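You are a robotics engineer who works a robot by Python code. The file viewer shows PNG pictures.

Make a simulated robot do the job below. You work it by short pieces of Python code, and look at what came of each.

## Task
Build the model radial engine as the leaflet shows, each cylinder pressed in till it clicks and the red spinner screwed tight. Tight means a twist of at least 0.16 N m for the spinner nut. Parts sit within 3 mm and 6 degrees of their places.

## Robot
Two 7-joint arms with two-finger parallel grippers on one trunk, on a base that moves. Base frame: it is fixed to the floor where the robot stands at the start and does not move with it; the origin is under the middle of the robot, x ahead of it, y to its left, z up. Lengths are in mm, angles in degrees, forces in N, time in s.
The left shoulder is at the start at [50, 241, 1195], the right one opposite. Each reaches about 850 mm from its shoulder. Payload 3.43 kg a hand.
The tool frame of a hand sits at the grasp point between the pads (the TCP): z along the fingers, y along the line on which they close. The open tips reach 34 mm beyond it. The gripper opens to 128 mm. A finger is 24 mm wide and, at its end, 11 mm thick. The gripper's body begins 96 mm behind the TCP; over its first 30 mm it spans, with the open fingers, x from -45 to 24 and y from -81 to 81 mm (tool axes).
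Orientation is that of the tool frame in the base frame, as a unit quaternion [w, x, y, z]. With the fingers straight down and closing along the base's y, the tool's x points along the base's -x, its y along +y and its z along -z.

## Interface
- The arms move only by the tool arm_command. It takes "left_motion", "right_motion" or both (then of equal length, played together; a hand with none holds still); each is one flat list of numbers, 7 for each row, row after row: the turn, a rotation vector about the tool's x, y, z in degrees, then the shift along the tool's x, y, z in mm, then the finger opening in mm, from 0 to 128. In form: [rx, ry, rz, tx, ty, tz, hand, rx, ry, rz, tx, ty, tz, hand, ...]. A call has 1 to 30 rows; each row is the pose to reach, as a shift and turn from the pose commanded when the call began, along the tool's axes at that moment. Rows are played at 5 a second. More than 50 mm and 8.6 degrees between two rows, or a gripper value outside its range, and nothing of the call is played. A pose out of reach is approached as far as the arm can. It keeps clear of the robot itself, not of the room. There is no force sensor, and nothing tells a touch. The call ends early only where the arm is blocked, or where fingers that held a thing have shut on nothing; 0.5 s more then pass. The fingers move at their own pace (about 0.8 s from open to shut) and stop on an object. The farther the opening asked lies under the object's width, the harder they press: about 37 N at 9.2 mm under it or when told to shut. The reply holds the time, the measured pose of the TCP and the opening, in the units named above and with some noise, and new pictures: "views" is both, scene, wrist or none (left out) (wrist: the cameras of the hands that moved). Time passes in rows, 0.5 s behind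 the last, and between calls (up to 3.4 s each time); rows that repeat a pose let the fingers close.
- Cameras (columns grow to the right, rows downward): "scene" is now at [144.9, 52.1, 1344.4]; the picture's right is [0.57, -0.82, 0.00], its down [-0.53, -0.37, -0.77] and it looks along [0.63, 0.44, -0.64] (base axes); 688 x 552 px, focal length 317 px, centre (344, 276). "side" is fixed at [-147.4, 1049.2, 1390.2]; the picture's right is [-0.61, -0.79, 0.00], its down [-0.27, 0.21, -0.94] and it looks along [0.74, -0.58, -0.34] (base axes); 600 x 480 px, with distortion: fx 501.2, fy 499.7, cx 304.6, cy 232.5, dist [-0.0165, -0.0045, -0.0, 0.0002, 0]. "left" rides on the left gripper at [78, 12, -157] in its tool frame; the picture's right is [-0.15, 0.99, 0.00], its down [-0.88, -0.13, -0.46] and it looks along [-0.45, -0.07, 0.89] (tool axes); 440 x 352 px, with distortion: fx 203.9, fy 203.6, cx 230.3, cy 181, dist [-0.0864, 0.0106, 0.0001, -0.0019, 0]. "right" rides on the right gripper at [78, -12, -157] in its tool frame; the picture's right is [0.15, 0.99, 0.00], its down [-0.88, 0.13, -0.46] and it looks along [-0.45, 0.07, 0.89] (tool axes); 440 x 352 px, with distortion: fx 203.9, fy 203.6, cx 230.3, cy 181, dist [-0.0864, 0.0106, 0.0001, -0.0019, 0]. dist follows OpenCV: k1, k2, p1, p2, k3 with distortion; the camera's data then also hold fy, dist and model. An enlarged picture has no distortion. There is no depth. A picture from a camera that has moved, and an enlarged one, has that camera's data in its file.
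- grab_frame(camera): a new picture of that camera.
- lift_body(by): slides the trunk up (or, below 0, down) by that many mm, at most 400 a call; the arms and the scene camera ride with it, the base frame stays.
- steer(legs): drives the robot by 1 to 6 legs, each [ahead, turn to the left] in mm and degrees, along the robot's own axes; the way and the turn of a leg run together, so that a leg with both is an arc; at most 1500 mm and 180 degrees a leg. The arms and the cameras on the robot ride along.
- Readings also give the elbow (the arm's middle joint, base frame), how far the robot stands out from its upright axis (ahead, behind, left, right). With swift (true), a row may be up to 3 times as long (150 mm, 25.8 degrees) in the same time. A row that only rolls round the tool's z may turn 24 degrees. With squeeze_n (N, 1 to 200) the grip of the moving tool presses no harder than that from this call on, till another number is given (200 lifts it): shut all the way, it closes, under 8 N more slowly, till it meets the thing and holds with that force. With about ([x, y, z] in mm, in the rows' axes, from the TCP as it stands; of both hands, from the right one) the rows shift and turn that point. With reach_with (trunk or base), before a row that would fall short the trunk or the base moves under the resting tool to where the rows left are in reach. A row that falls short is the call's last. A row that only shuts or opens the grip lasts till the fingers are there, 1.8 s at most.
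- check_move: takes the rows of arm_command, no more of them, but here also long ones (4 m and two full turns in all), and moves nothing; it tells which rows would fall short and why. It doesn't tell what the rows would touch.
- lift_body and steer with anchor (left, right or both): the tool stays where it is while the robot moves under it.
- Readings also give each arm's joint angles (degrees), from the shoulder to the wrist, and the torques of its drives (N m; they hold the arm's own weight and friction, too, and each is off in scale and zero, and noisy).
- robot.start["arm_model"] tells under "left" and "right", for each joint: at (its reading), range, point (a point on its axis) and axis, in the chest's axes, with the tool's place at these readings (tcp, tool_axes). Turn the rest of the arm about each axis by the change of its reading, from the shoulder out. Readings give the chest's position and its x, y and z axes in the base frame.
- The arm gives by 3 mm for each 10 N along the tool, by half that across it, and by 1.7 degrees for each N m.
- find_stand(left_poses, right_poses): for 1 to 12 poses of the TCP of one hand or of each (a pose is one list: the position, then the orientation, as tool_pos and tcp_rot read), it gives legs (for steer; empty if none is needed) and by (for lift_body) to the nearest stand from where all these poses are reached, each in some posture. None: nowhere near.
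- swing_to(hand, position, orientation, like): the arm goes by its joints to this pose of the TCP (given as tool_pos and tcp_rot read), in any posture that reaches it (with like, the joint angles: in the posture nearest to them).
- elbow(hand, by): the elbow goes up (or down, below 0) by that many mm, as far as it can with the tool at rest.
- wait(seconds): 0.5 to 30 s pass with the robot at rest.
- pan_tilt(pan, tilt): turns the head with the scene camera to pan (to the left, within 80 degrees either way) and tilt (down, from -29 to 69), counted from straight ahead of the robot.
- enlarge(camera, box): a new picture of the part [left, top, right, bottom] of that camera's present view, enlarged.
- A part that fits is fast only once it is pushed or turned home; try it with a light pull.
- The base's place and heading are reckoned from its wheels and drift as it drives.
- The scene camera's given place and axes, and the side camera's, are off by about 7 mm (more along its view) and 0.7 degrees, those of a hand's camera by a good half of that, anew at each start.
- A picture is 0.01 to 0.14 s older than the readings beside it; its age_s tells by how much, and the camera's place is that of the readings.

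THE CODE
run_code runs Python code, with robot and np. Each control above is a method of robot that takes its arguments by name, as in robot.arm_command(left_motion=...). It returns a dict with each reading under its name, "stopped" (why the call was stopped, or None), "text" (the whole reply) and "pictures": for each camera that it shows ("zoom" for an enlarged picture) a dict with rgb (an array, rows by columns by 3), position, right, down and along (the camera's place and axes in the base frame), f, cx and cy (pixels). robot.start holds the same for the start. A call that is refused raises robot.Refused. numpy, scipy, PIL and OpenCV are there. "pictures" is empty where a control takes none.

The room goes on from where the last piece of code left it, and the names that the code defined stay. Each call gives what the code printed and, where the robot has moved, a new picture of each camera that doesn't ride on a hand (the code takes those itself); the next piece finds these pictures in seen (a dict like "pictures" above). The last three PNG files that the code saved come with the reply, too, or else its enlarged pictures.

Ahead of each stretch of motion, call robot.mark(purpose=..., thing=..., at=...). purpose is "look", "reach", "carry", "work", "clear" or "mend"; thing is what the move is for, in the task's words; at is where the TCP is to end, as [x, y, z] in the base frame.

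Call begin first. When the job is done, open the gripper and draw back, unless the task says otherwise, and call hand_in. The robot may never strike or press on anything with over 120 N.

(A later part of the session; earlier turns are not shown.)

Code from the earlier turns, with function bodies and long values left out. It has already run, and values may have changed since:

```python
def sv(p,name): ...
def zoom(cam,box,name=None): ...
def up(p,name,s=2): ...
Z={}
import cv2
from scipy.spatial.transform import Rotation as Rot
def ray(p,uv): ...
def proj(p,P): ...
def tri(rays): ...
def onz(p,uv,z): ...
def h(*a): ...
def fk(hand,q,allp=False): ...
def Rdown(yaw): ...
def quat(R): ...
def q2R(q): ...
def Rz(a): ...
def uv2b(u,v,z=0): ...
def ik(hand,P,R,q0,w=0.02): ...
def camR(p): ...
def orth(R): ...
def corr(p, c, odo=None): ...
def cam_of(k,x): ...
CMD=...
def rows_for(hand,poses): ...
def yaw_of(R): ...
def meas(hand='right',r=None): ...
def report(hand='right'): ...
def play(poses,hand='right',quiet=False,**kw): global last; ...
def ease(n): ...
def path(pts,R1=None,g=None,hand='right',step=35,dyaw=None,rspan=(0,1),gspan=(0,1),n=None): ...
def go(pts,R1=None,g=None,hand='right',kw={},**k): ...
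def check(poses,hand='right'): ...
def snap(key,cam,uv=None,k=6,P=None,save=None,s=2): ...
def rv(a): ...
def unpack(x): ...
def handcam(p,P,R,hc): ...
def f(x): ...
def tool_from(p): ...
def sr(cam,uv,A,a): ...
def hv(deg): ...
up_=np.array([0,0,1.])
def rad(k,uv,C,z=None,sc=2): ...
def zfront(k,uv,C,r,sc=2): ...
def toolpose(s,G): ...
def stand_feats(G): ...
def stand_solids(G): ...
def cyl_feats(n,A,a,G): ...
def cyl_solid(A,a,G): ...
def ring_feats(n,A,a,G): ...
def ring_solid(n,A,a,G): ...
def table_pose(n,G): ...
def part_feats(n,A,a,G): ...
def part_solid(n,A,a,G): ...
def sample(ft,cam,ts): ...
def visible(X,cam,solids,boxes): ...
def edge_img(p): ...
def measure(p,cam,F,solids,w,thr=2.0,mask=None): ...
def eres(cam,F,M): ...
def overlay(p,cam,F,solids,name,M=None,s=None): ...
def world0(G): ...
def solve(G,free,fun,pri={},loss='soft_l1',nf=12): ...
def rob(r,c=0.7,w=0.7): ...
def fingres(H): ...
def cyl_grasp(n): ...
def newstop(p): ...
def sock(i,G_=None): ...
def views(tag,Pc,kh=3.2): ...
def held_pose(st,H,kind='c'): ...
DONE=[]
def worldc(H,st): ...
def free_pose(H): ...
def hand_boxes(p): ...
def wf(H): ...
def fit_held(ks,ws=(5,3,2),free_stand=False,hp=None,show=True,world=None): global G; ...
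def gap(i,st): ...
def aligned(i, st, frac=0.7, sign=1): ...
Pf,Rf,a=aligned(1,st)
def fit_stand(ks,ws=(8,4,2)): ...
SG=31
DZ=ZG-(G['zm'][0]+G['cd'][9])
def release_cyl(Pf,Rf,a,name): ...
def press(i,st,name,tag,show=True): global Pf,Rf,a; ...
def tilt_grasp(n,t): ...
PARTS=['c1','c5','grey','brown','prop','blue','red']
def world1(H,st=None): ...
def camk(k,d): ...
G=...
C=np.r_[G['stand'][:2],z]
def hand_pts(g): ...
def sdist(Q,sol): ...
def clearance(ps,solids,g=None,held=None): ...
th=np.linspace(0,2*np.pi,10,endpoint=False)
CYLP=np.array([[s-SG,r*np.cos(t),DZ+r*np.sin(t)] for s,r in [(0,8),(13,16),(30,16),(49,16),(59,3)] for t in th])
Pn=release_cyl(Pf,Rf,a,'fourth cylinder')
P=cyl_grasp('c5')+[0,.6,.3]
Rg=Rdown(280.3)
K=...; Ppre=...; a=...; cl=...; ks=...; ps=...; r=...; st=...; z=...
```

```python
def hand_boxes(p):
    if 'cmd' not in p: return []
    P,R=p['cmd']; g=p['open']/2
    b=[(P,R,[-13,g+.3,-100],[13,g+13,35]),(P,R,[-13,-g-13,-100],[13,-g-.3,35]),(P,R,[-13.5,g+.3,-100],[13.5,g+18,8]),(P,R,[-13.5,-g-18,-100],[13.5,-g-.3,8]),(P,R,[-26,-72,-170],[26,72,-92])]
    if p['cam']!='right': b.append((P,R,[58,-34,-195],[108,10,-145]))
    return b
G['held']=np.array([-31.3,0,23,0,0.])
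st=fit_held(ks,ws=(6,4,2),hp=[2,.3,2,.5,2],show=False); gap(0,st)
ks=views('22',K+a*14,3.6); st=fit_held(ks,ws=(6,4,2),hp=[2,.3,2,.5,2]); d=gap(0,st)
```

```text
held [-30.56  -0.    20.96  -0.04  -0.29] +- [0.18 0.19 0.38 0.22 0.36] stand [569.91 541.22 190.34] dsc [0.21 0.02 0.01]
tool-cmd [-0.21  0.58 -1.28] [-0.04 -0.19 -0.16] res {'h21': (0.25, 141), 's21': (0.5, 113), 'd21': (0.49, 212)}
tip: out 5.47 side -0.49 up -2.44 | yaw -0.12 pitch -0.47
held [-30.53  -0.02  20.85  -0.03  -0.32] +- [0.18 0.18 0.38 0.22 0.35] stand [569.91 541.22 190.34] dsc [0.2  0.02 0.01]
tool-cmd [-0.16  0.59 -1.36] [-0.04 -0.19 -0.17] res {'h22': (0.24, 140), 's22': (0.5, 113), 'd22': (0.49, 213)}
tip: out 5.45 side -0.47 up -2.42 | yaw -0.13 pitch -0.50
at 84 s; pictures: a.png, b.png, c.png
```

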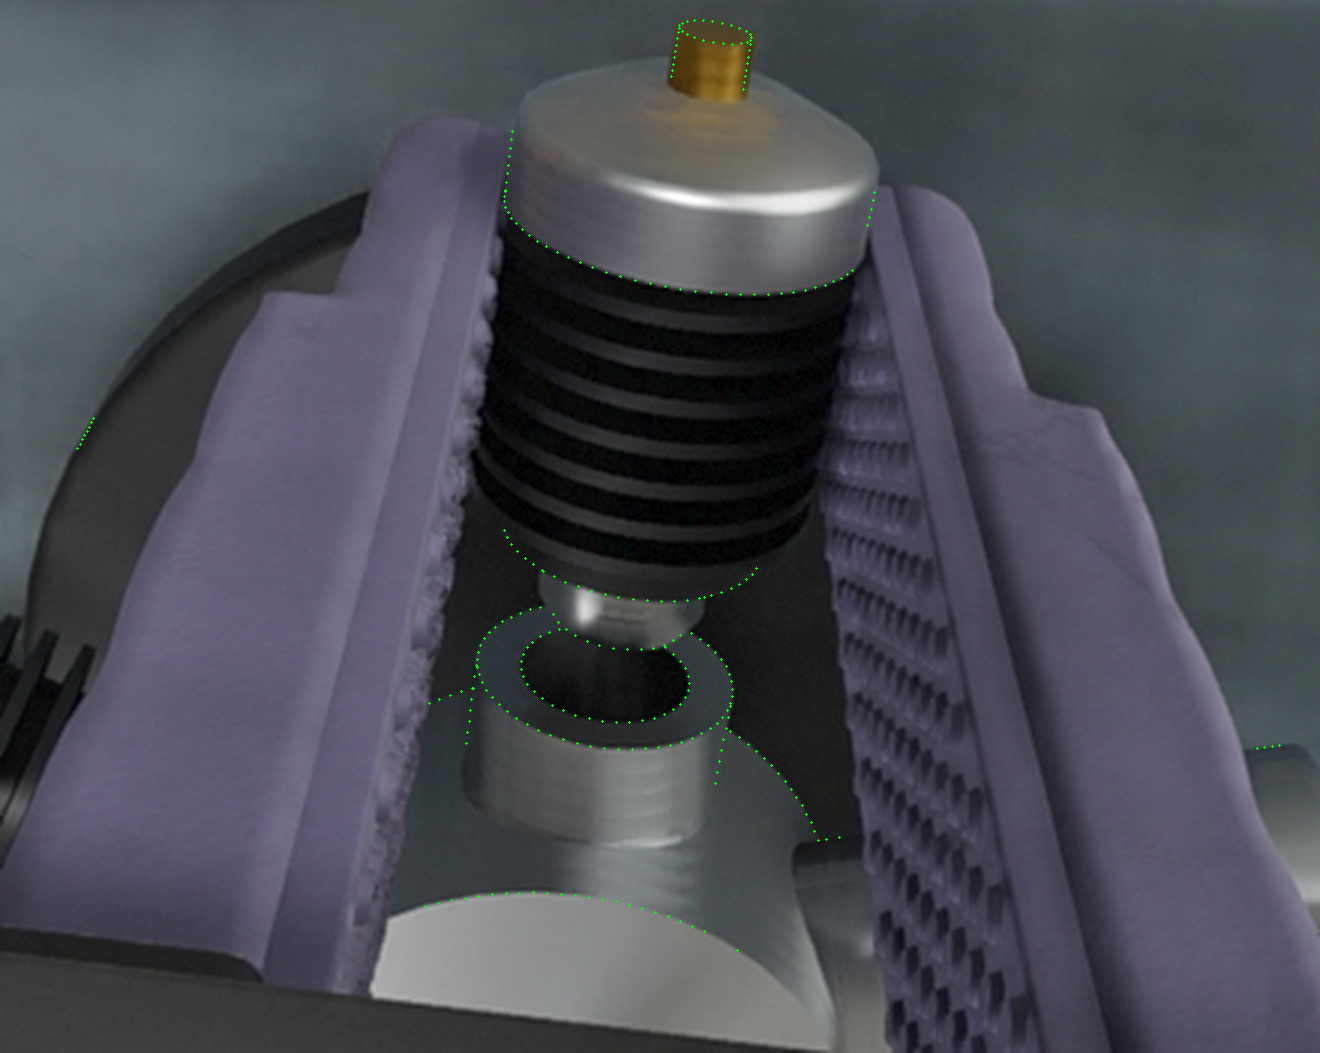

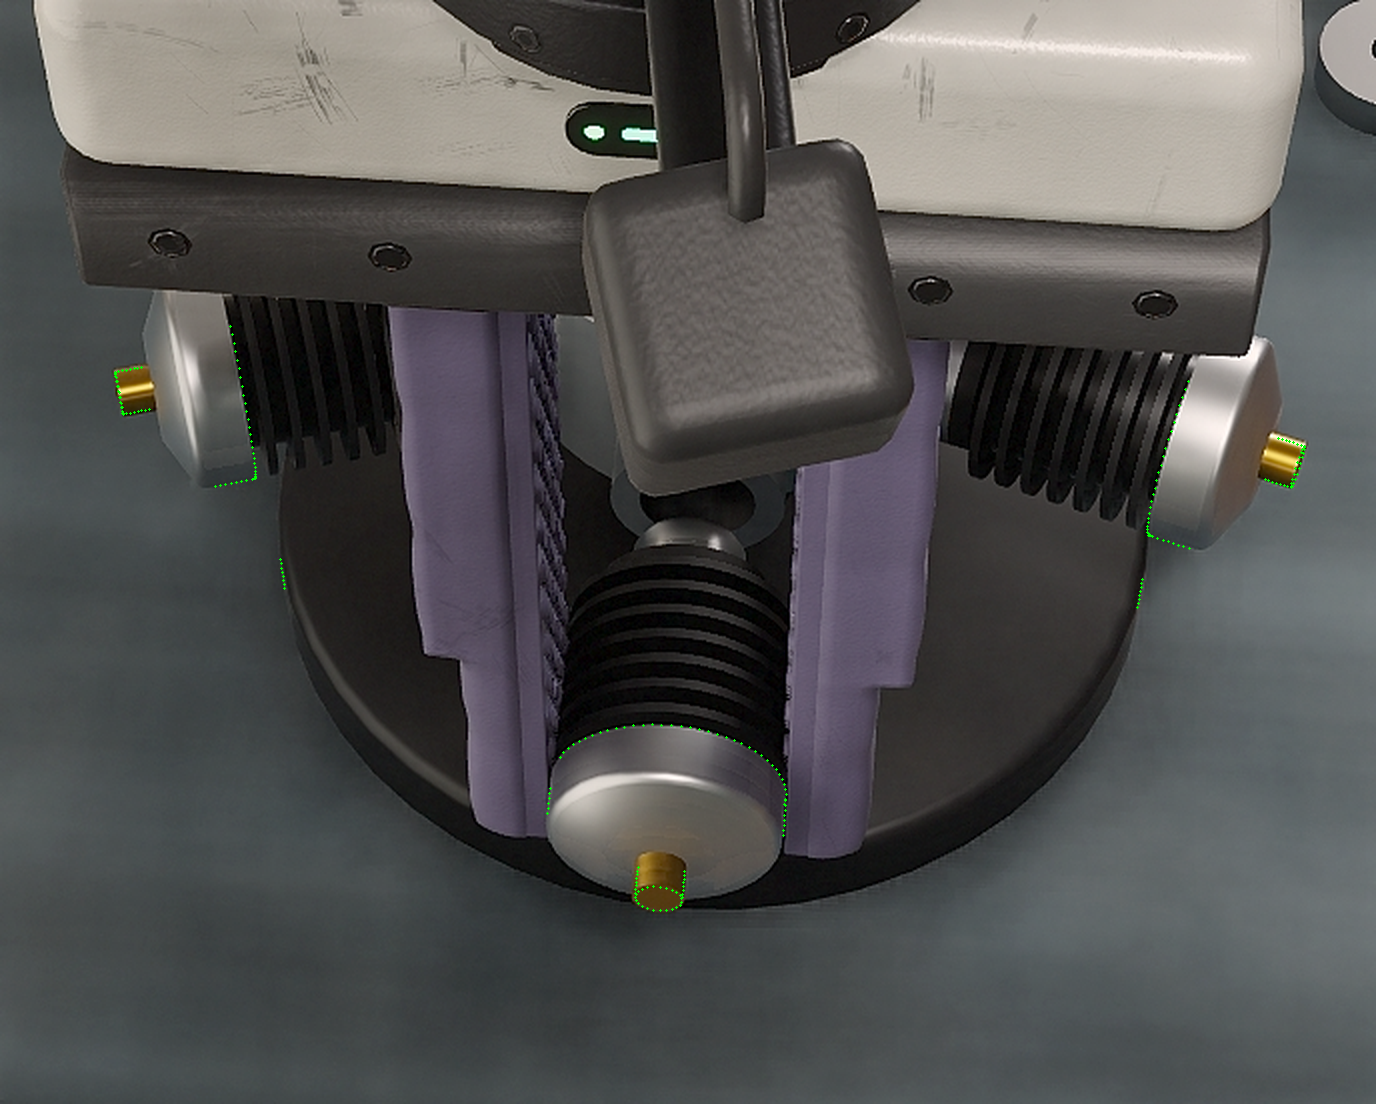

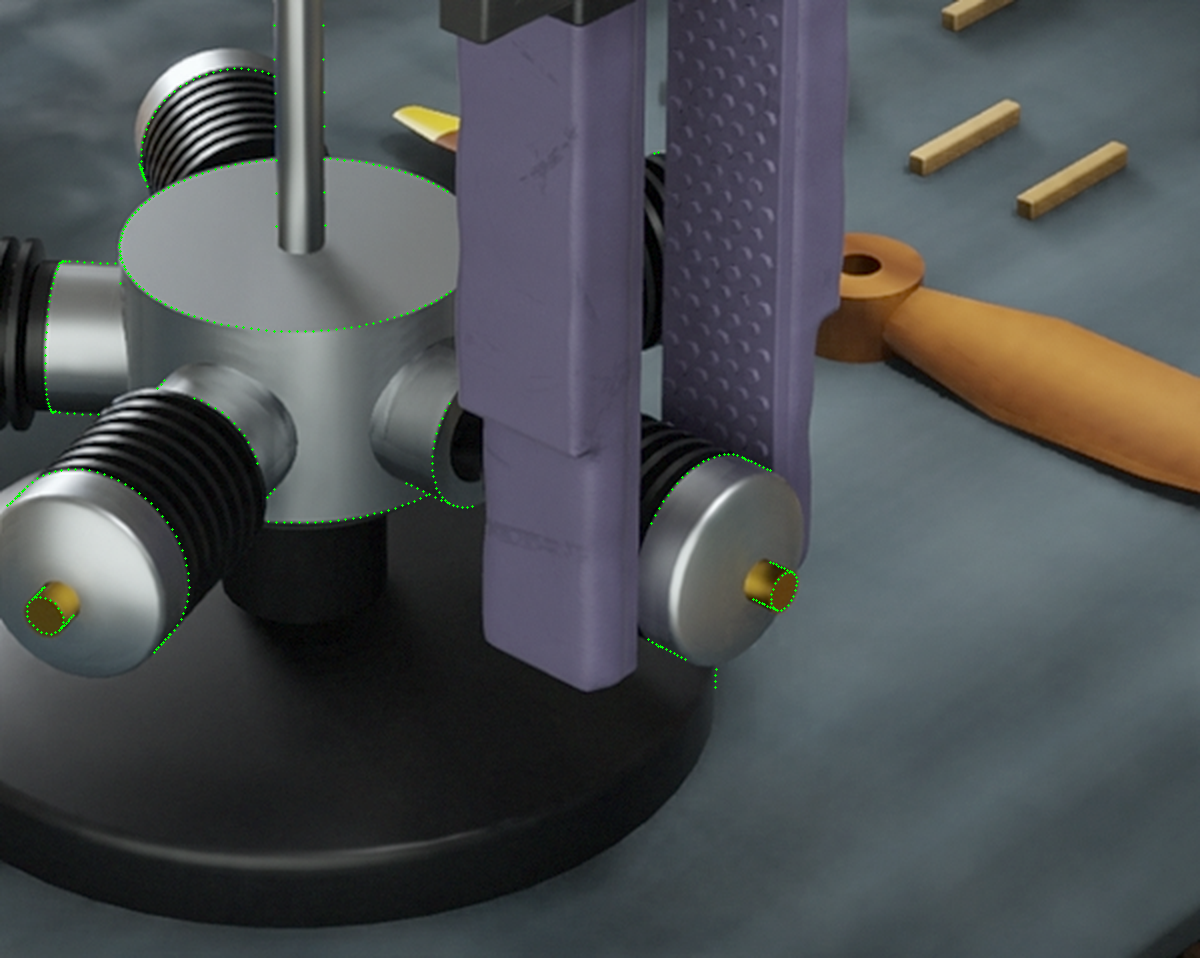

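```python
def press(i,st,name,tag,show=True,xs=(-2,0.5,3,5.5,8,10,11.3,12.1)):
    global Pf,Rf,a
    Pf,Rf,a=aligned(i,st); K,_=sock(i)
    robot.mark(purpose='work',thing=name,at=(Pf-a*9.1).tolist())
    r=play([(Pf-a*x,Rf,0) for x in xs])
    if r['stopped']: return
    r=play([(Pf-a*x,Rf,0) for x in (9.5,7.5,6.5)])
    ks=views(tag,K+a*14,3.6)
    st=fit_held(ks,ws=(10,5,2),free_stand=True,show=False); gap(i,st)
    if show:
        up(Z[ks[0]],'a.png',2); up(Z[ks[1]],'b.png',1.3); up(Z[ks[2]],'c.png',1.3)
press(0,st,'fifth cylinder','23',xs=(-3.5,-1.5,.5,3,5.5,8,10,11.3,12.1))
```

```text
t 85.8 right pos [508.4 528.7 914.3] err [-3.05 -1.33 -1.44] rot err [-0.09  0.1   0.01] open 30.7 stopped None
   q [81.4, 47.4, -88.1, 114.6, 83.2, -88.4, 99.3] tau [14.11, 1.43, 7.27, -1.44, -1.38, -0.05, 0.01] chest [83.4, 391.3, 1194.2]
t 86.5 right pos [508.3 528.7 914.2] err [ 2.36 -0.33 -1.54] rot err [-0.06 -0.24  0.01] open 30.7 stopped None
   q [81.3, 47.4, -88.0, 114.9, 83.0, -88.6, 99.7] tau [11.98, -2.51, 6.48, 2.16, 0.72, 0.44, 0.09] chest [84.3, 392.3, 1194.4]
held [-30.55  -0.08  20.72   0.1   -0.56] +- [0.16 0.19 0.34 0.23 0.33] stand [569.86 541.41 190.35] dsc [ 0.19  0.21 -0.01]
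tool-cmd [ 2.22  1.07 -1.19] [-0.1  -0.15  0.02] res {'h23': (0.25, 127), 's23': (0.34, 138), 'd23': (0.3, 193)}
tip: out -8.95 side 0.12 up 0.28 | yaw 0.00 pitch -0.34
at 87 s; pictures: scene, side, a.png, b.png, c.png
```

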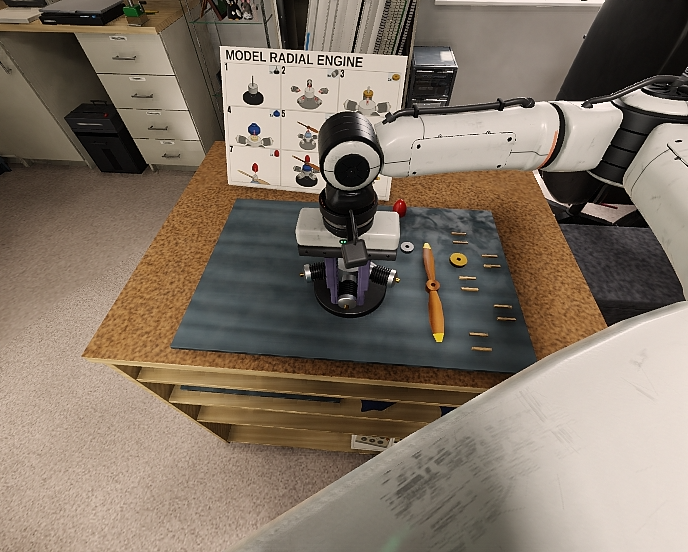

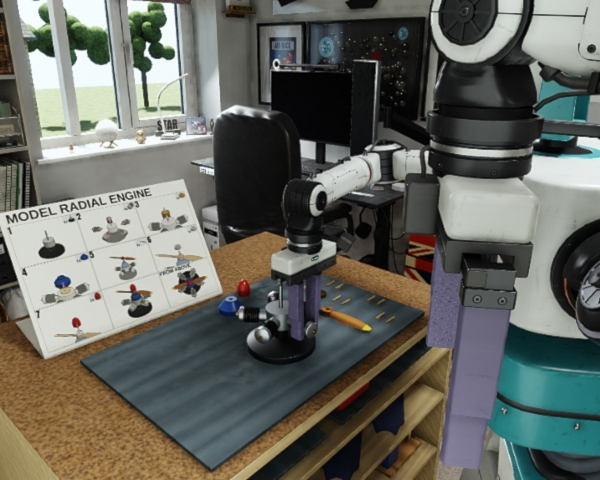

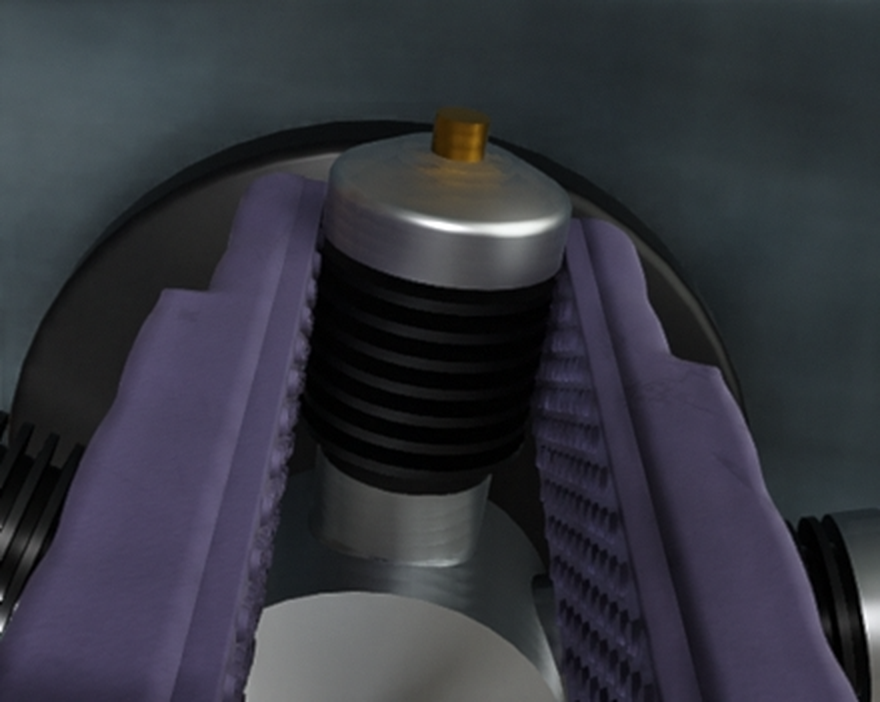

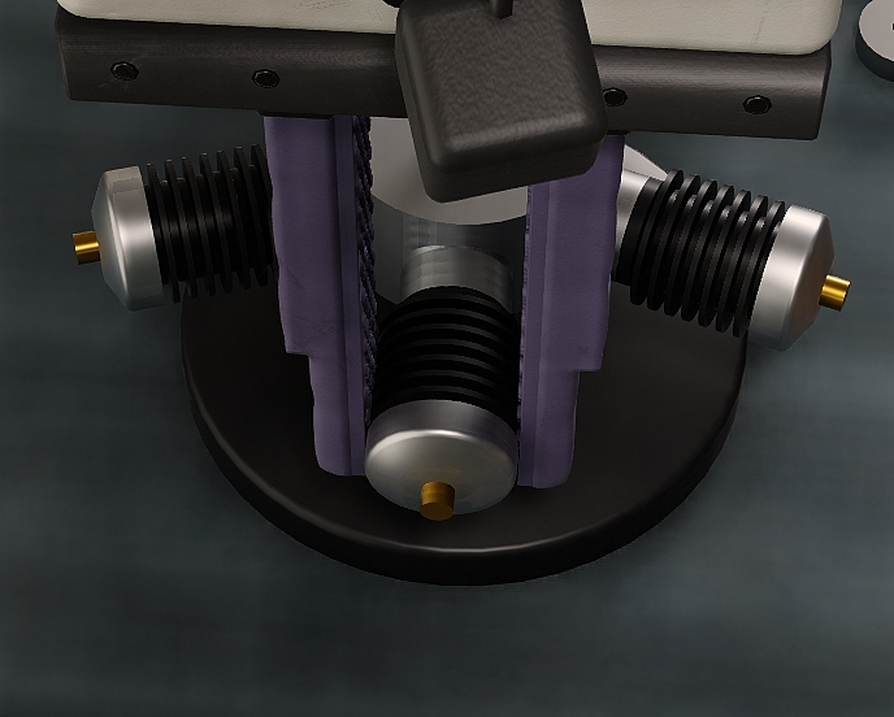

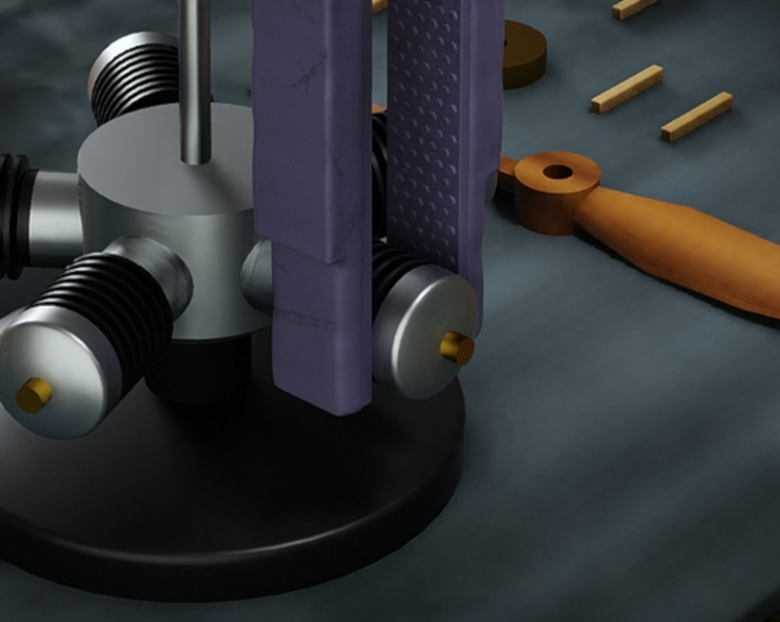

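```python
Pn=release_cyl(Pf,Rf,a,'fifth cylinder'); DONE.append(0)
ZR=863.6
P=np.r_[G['brown'][:2],ZR]; Rg=Rdown(180)
ps=path([Pn+[0,0,40],[530,490,965],P+[-14,16,48],P+[0,0,22],P],Rg,g=48,rspan=(.12,.85),step=28)
cl=clearance(ps,world1(G)[1]); print(len(ps),cl)
assert min(cl)>5
robot.mark(purpose='reach',thing='brown washer',at=P.tolist())
r=play(ps+[(P,Rg,0)])
CUR='brown'; PARTS.remove('brown'); ON={}
def worldr(H,st):
    F,So=worldc(H,None); C=np.r_[H['stand'][:2],H['zm'][0]+H['sd'][0]]
    for n,z in ON.items(): F.update(ring_feats(n,C+up_*z,up_,H)); So+=ring_solid(n,C+up_*z,up_,H)
    for n in PARTS: A,a_=table_pose(n,H); F.update(part_feats(n,A,a_,H)); So+=part_solid(n,A,a_,H)
    if st is not None and CUR:
        A,a_=held_pose(st,H,'r'); F.update(ring_feats(CUR,A,a_,H)); So+=ring_solid(CUR,A,a_,H)
    return F,So
G['held']=np.array([0,0,ZR-G['zm'][0],0,0.])
ks=views('24',P-[0,0,30],4.5); st=fit_held(ks,ws=(10,5,2),hp=[1.5,.3,1.5,.5,.5],world=worldr)
print(held_pose(st,G,'r'))
```

```text
13 [8, 11, 17, 19, 18, 14, 15, 36, 57, 44, 24, 7, 7]
t 91.7 right pos [691.1 340.  862.7] err [ 1.6  -0.88 -0.9 ] rot err [-0.23 -0.11 -0.11] open 33.2 stopped None
   q [72.6, 77.4, -87.1, 99.1, 83.7, -76.9, 65.0] tau [8.93, 2.66, 5.71, 0.32, 0.12, 0.14, 0.05] chest [84.1, 391.5, 1195.4]
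held [ 1.3  -0.09 34.67  0.07 -0.16] +- [0.17 0.07 0.39 0.36 0.31] stand [569.86 541.41 190.35] dsc [ 0.03 -0.01  0.03]
tool-cmd [ 1.2  -0.4   0.35] [-0.22 -0.09 -0.09] res {'h24': (0.23, 79), 's24': (0.24, 186), 'd24': (0.25, 276)}
(array([689.45, 340.27, 829.28]), array([-0.  ,  0.01,  1.  ]))
at 92 s; pictures: scene, side, a.png, b.png, c.png
```

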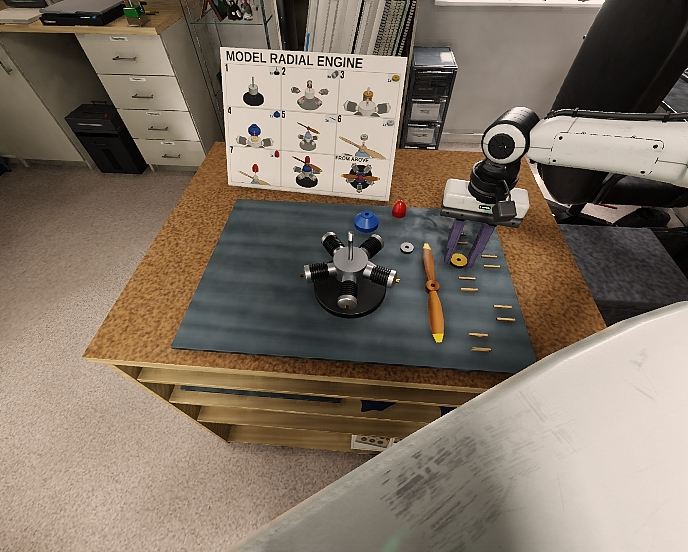

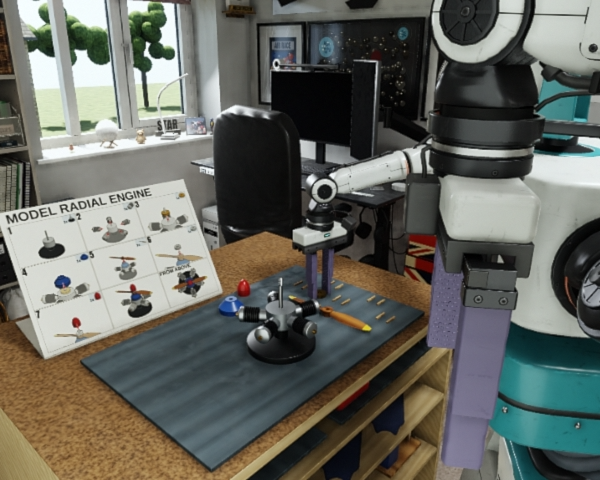

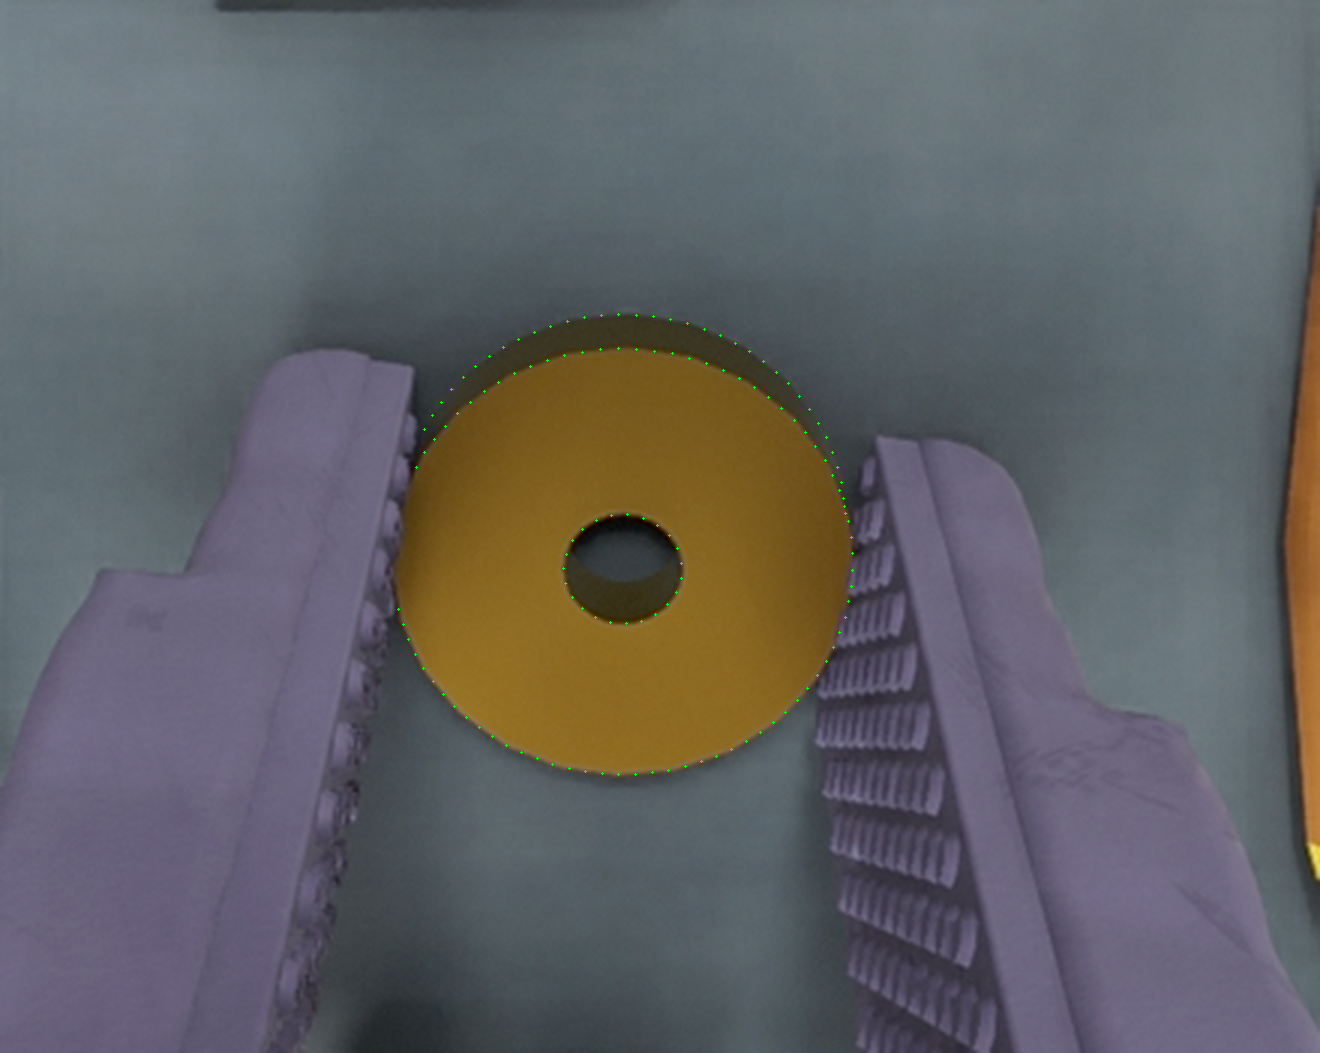

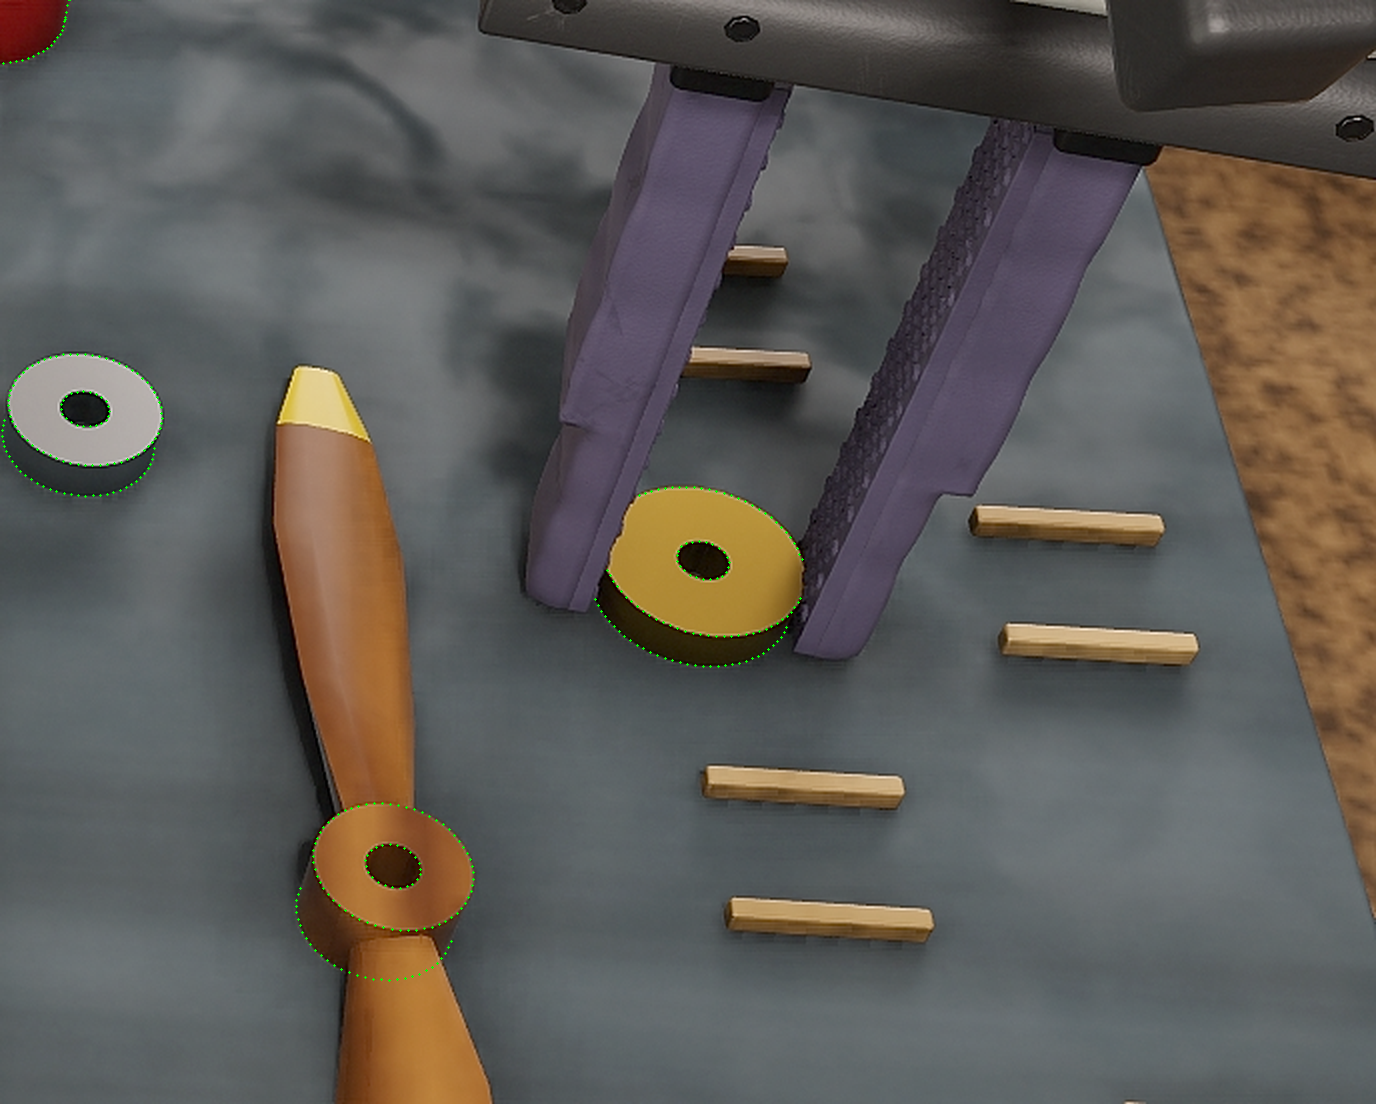

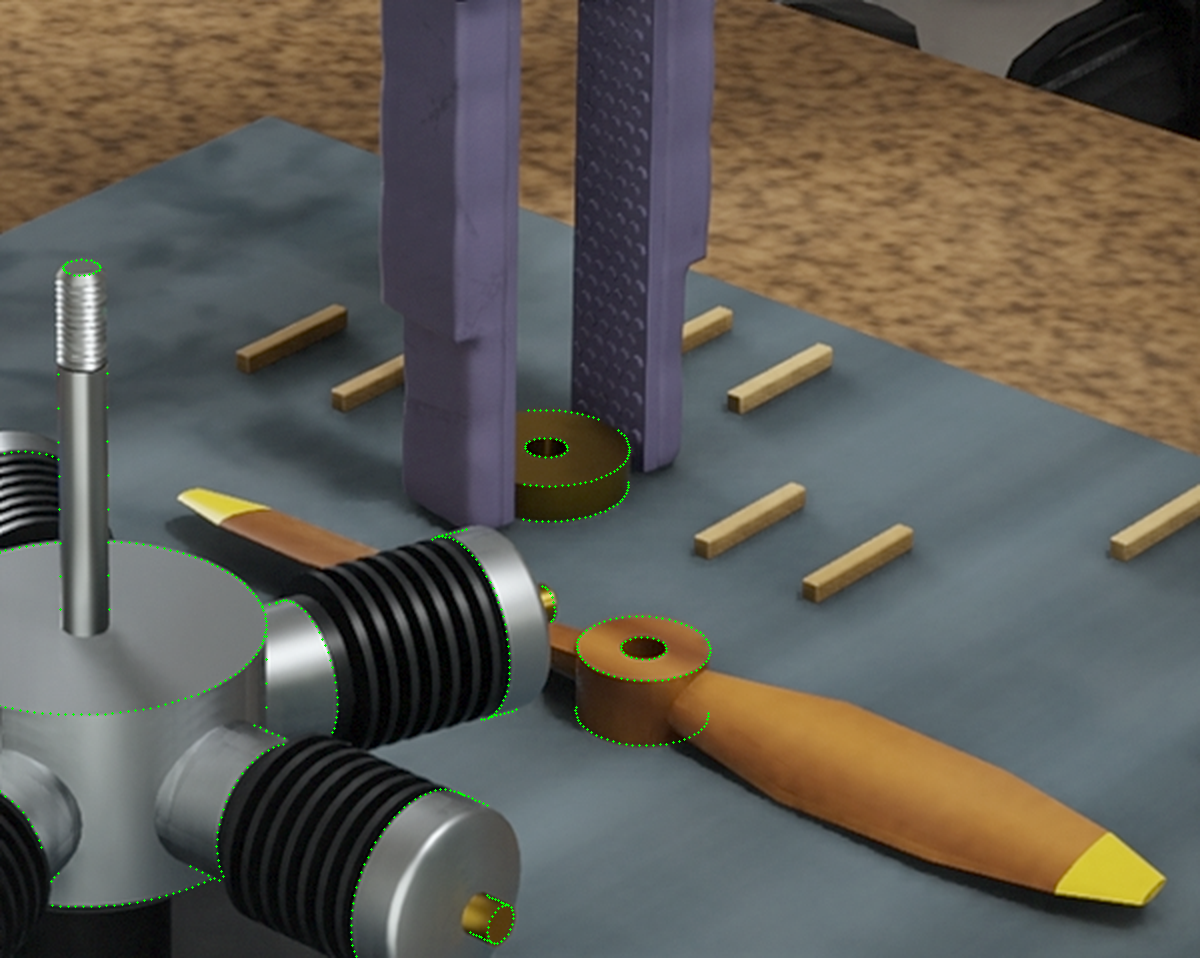

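```python
def shaft_top(): return np.r_[G['stand'][:2],G['zm'][0]+G['sd'][1]]
G['stand']=np.array([569.89,541.32,190.35])
P,Rg,_=CMD['right']; T=shaft_top(); Ppre=T+[0,0,5.5]-Rg@G['held'][:3]
robot.mark(purpose='carry',thing='brown washer',at=(Ppre-[0,0,70.5]).tolist())
A0=snap('t0','right',(230,160),4.5)['rgb']
r=play([(P+[0,0,4],Rg,0),(P+[0,0,13],Rg,0),(P+[0,0,20],Rg,0)])
A1=snap('t1','right',(230,160),4.5)['rgb']
def blob(im):
    hsv=cv2.cvtColor(im,cv2.COLOR_RGB2HSV); m=((hsv[...,0]>10)&(hsv[...,0]<28)&(hsv[...,1]>170)&(hsv[...,2]>45)); m[:,380:]=0
    y,x=np.nonzero(m); return np.array([x.mean(),y.mean(),len(x)])
b0,b1=blob(A0),blob(A1); print(b0,b1)
def gapr(st):
    A,b=held_pose(st,G,'r'); d=A-shaft_top(); print('bottom centre from shaft tip',d,'tilt',np.degrees(b[:2])); return d
if not r['stopped'] and np.abs(b0-b1)[:2].max()<2.5:
    ps=path([P+[-20,35,100],Ppre+[22,-38,12],Ppre+[2,-3,9],Ppre],step=30)
    print(clearance(ps,worldr(G,None)[1],33))
    r=play(ps)
    if not r['stopped']:
        ks=views('25',T-[0,0,12],3.6); st=fit_held(ks,ws=(10,5,2),hp=[.5,.3,.7,.5,.7],world=worldr); gapr(st)
```

```text
t 92.8 right pos [689.3 339.2 884.8] err [-0.2  -1.68  1.2 ] rot err [-0.23 -0.11  0.  ] open 32.7 stopped None
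   q [74.2, 78.4, -85.5, 100.4, 84.6, -80.0, 65.1] tau [9.35, 1.85, 6.04, 0.0, 0.16, -0.04, -0.01] chest [84.2, 391.5, 1195.4]
[  216.23   203.85 15688.  ] [  215.76   204.48 15764.  ]
[62, 64, 75, 92, 82, 78, 63, 34, 18, 16, 15]
t 95.5 right pos [ 570.5  541.4 1018.1] err [-0.69 -0.01 -0.68] rot err [-0.11 -0.23 -0.11] open 32.7 stopped None
   q [90.7, 46.5, -80.4, 102.4, 92.4, -99.9, 98.8] tau [12.93, -0.81, 6.11, -0.35, 0.1, 0.11, -0.01] chest [84.1, 391.5, 1195.3]
held [ 1.21 -0.01 34.89  0.06 -0.21] +- [0.12 0.08 0.25 0.33 0.28] stand [569.89 541.32 190.35] dsc [ 0.15  0.06 -0.08]
tool-cmd [-0.4   1.88 -0.97] [-0.11 -0.22 -0.07] res {'h25': (0.24, 276), 's25': (0.25, 461), 'd25': (0.25, 385)}
bottom centre from shaft tip [-0.18  1.89  4.3 ] tilt [-0.43  0.17]
at 96 s; pictures: scene, side, a.png, b.png, c.png
```

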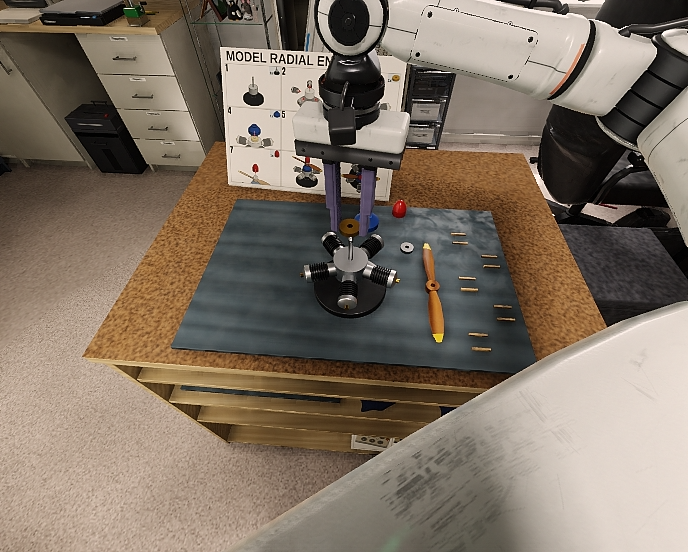

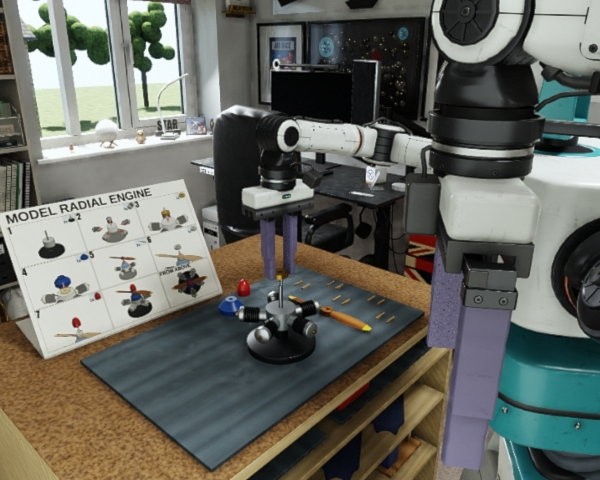

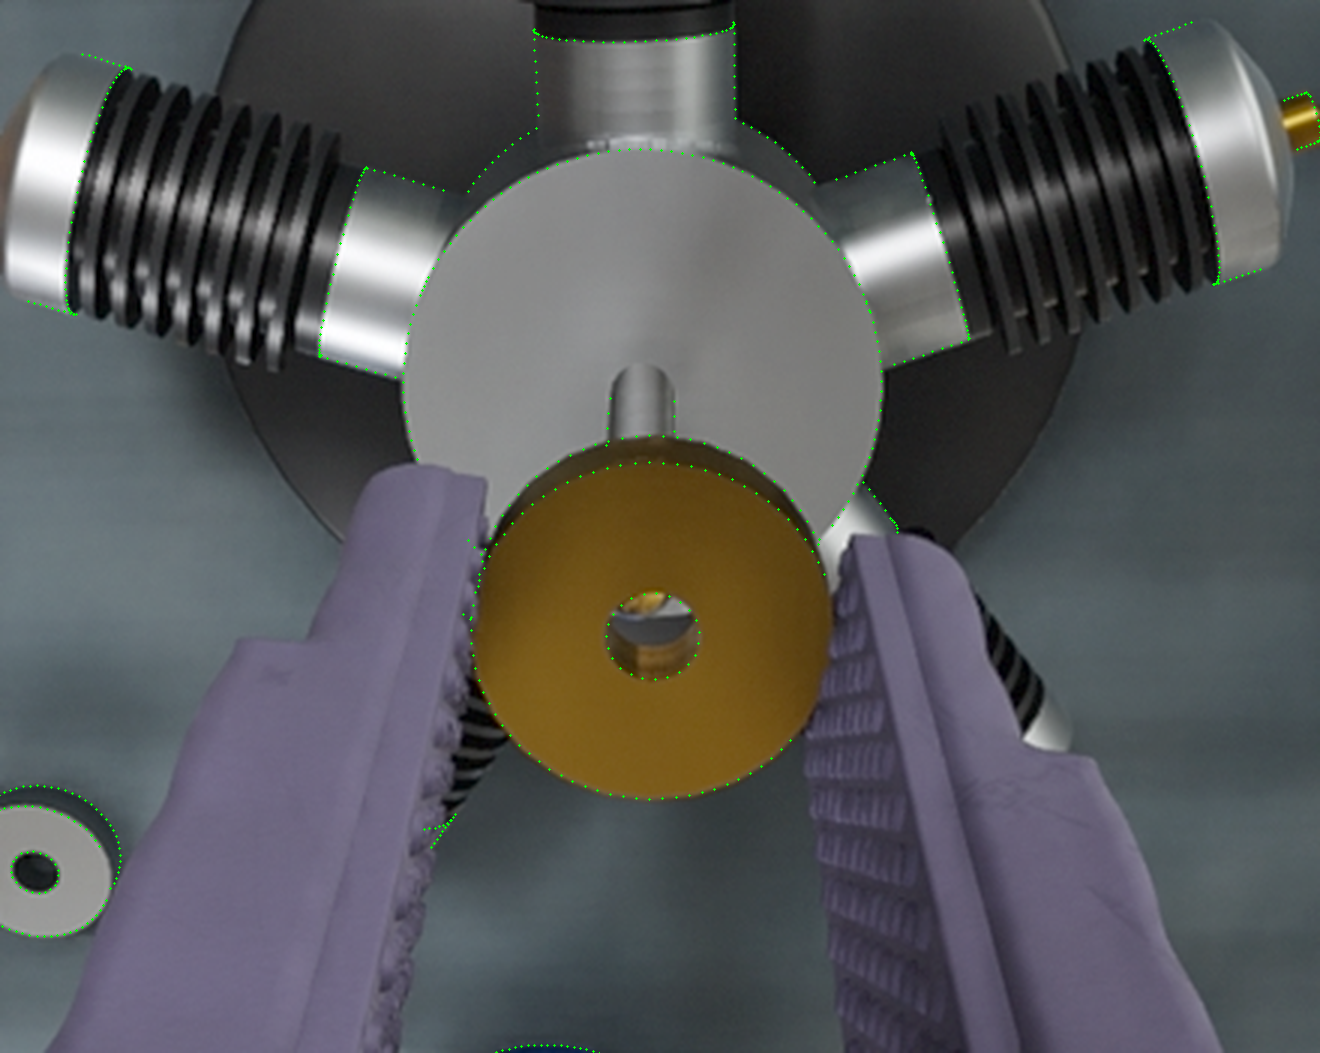

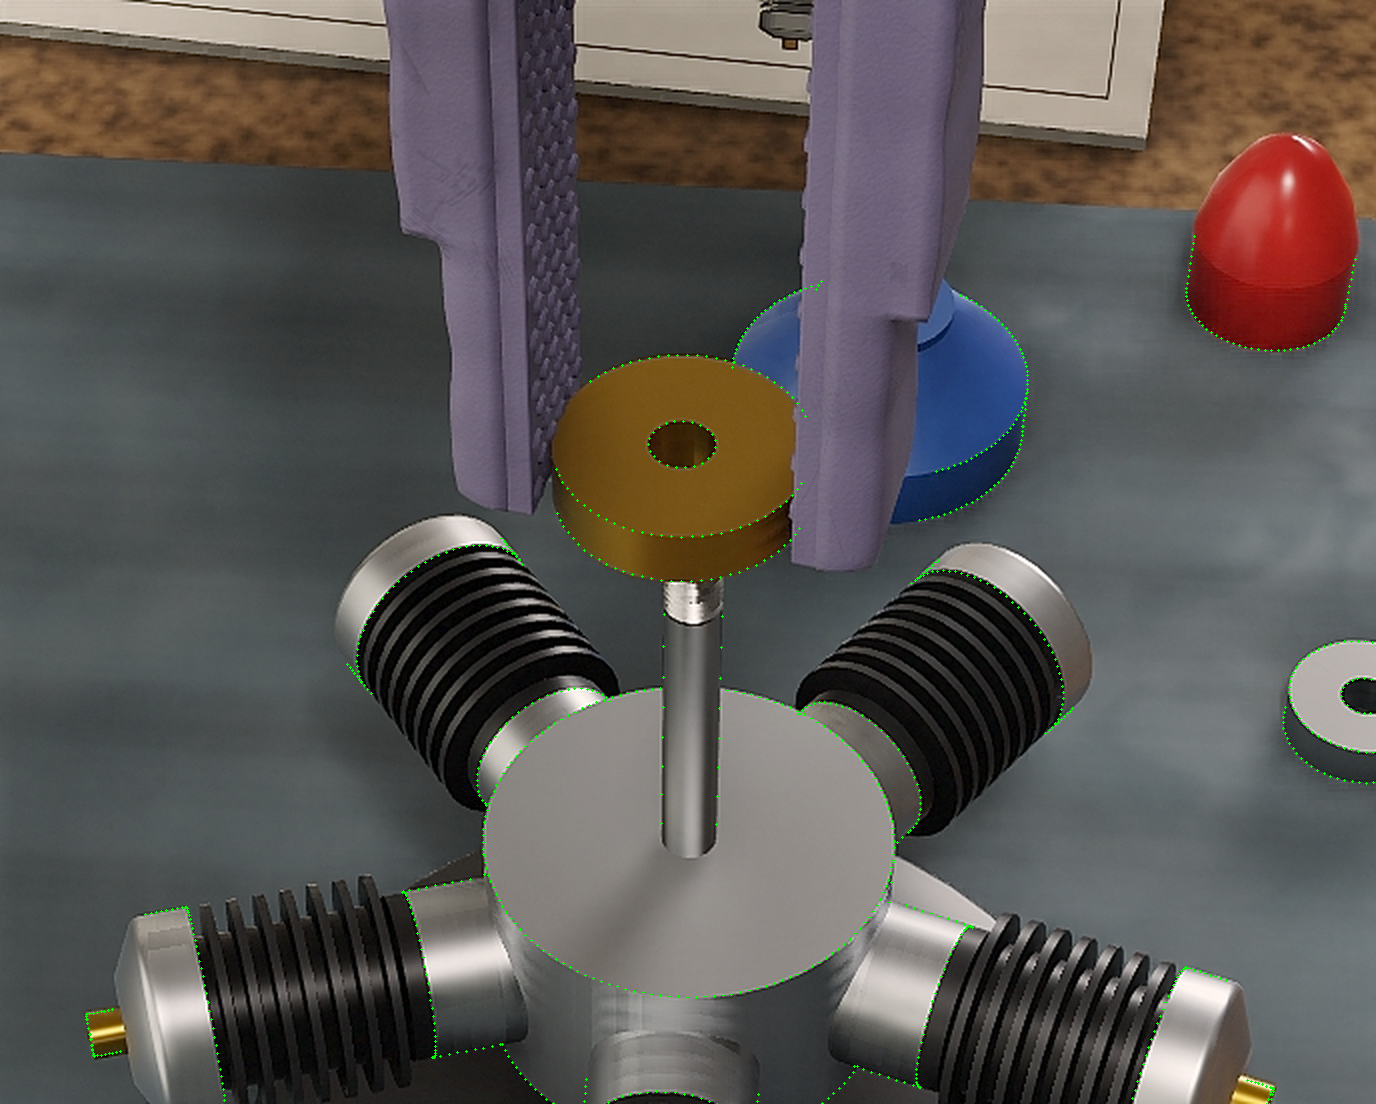

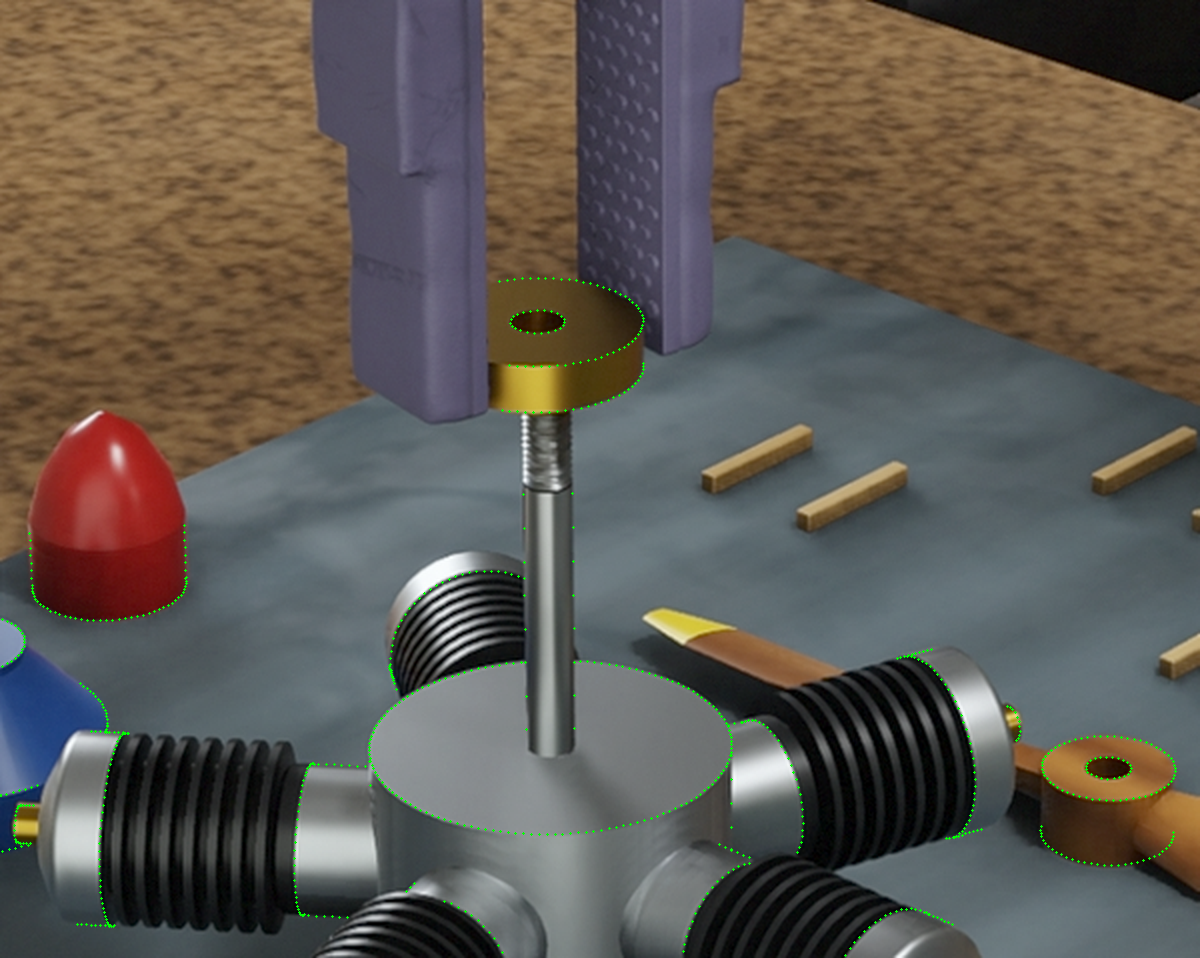

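```python
def aligned_r(st,frac=.8):
    # commanded pose that puts the part's bottom centre on the shaft's tip
    A,b=held_pose(st,G,'r'); P,R,_=CMD['right']; Q=Rot.from_rotvec(np.cross(b,up_)*frac).as_matrix()
    return shaft_top()+Q@(P-A),Q@R
Pf,Rf=aligned_r(st)
r=play([(Pf+up_*3,Rf,0),(Pf+up_*1.6,Rf,0)])
ks=views('26',T-[0,0,12],3.6); st=fit_held(ks,ws=(8,4,2),hp=[.3,.2,.3,.3,.3],world=worldr,show=False); d=gapr(st)
if np.hypot(*d[:2])<1.0:
    Pf,Rf=aligned_r(st,.5)
    r=play([(Pf-up_*x,Rf,0) for x in (0,1.5,3.5,6)])
    ks=views('27',T-[0,0,12],3.6); st=fit_held(ks,ws=(8,4,2),hp=[.5,.3,.7,.5,.7],world=worldr); d=gapr(st)
```

```text
t 96.3 right pos [ 570.6  538.1 1015. ] err [-0.99 -1.33 -1.07] rot err [-0.25 -0.69 -0.11] open 32.7 stopped None
   q [90.4, 47.0, -80.5, 102.9, 92.3, -99.7, 98.9] tau [12.9, -1.49, 5.81, -0.31, 0.01, 0.13, 0.08] chest [84.1, 391.5, 1195.3]
held [ 1.25  0.01 34.84  0.07 -0.21] +- [0.1  0.08 0.2  0.25 0.22] stand [569.89 541.32 190.35] dsc [ 0.2   0.02 -0.02]
tool-cmd [-0.54  1.24 -0.73] [-0.25 -0.53 -0.09] res {'h26': (0.25, 266), 's26': (0.25, 461), 'd26': (0.26, 379)}
bottom centre from shaft tip [ 0.01 -0.71  1.88] tilt [-0.39  0.18]
t 97.4 right pos [ 570.9  537.9 1007.1] err [-0.8  -2.18 -1.09] rot err [ 0.  -0.2 -0. ] open 32.7 stopped None
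   q [89.3, 47.3, -80.6, 102.8, 91.9, -98.6, 98.3] tau [12.97, -0.67, 5.77, 0.21, 0.09, 0.19, -0.01] chest [84.1, 391.5, 1195.3]
held [ 1.23 -0.01 34.85  0.06 -0.14] +- [0.12 0.08 0.25 0.33 0.28] stand [569.89 541.32 190.35] dsc [ 0.14 -0.04 -0.09]
tool-cmd [-0.19  1.15 -1.23] [ 0.   -0.17 -0.06] res {'h27': (0.24, 231), 's27': (0.25, 460), 'd27': (0.25, 380)}
bottom centre from shaft tip [ 0.15  0.04 -6.5 ] tilt [ 0.23 -0.17]
at 97 s; pictures: scene, side, a.png, b.png, c.png
```

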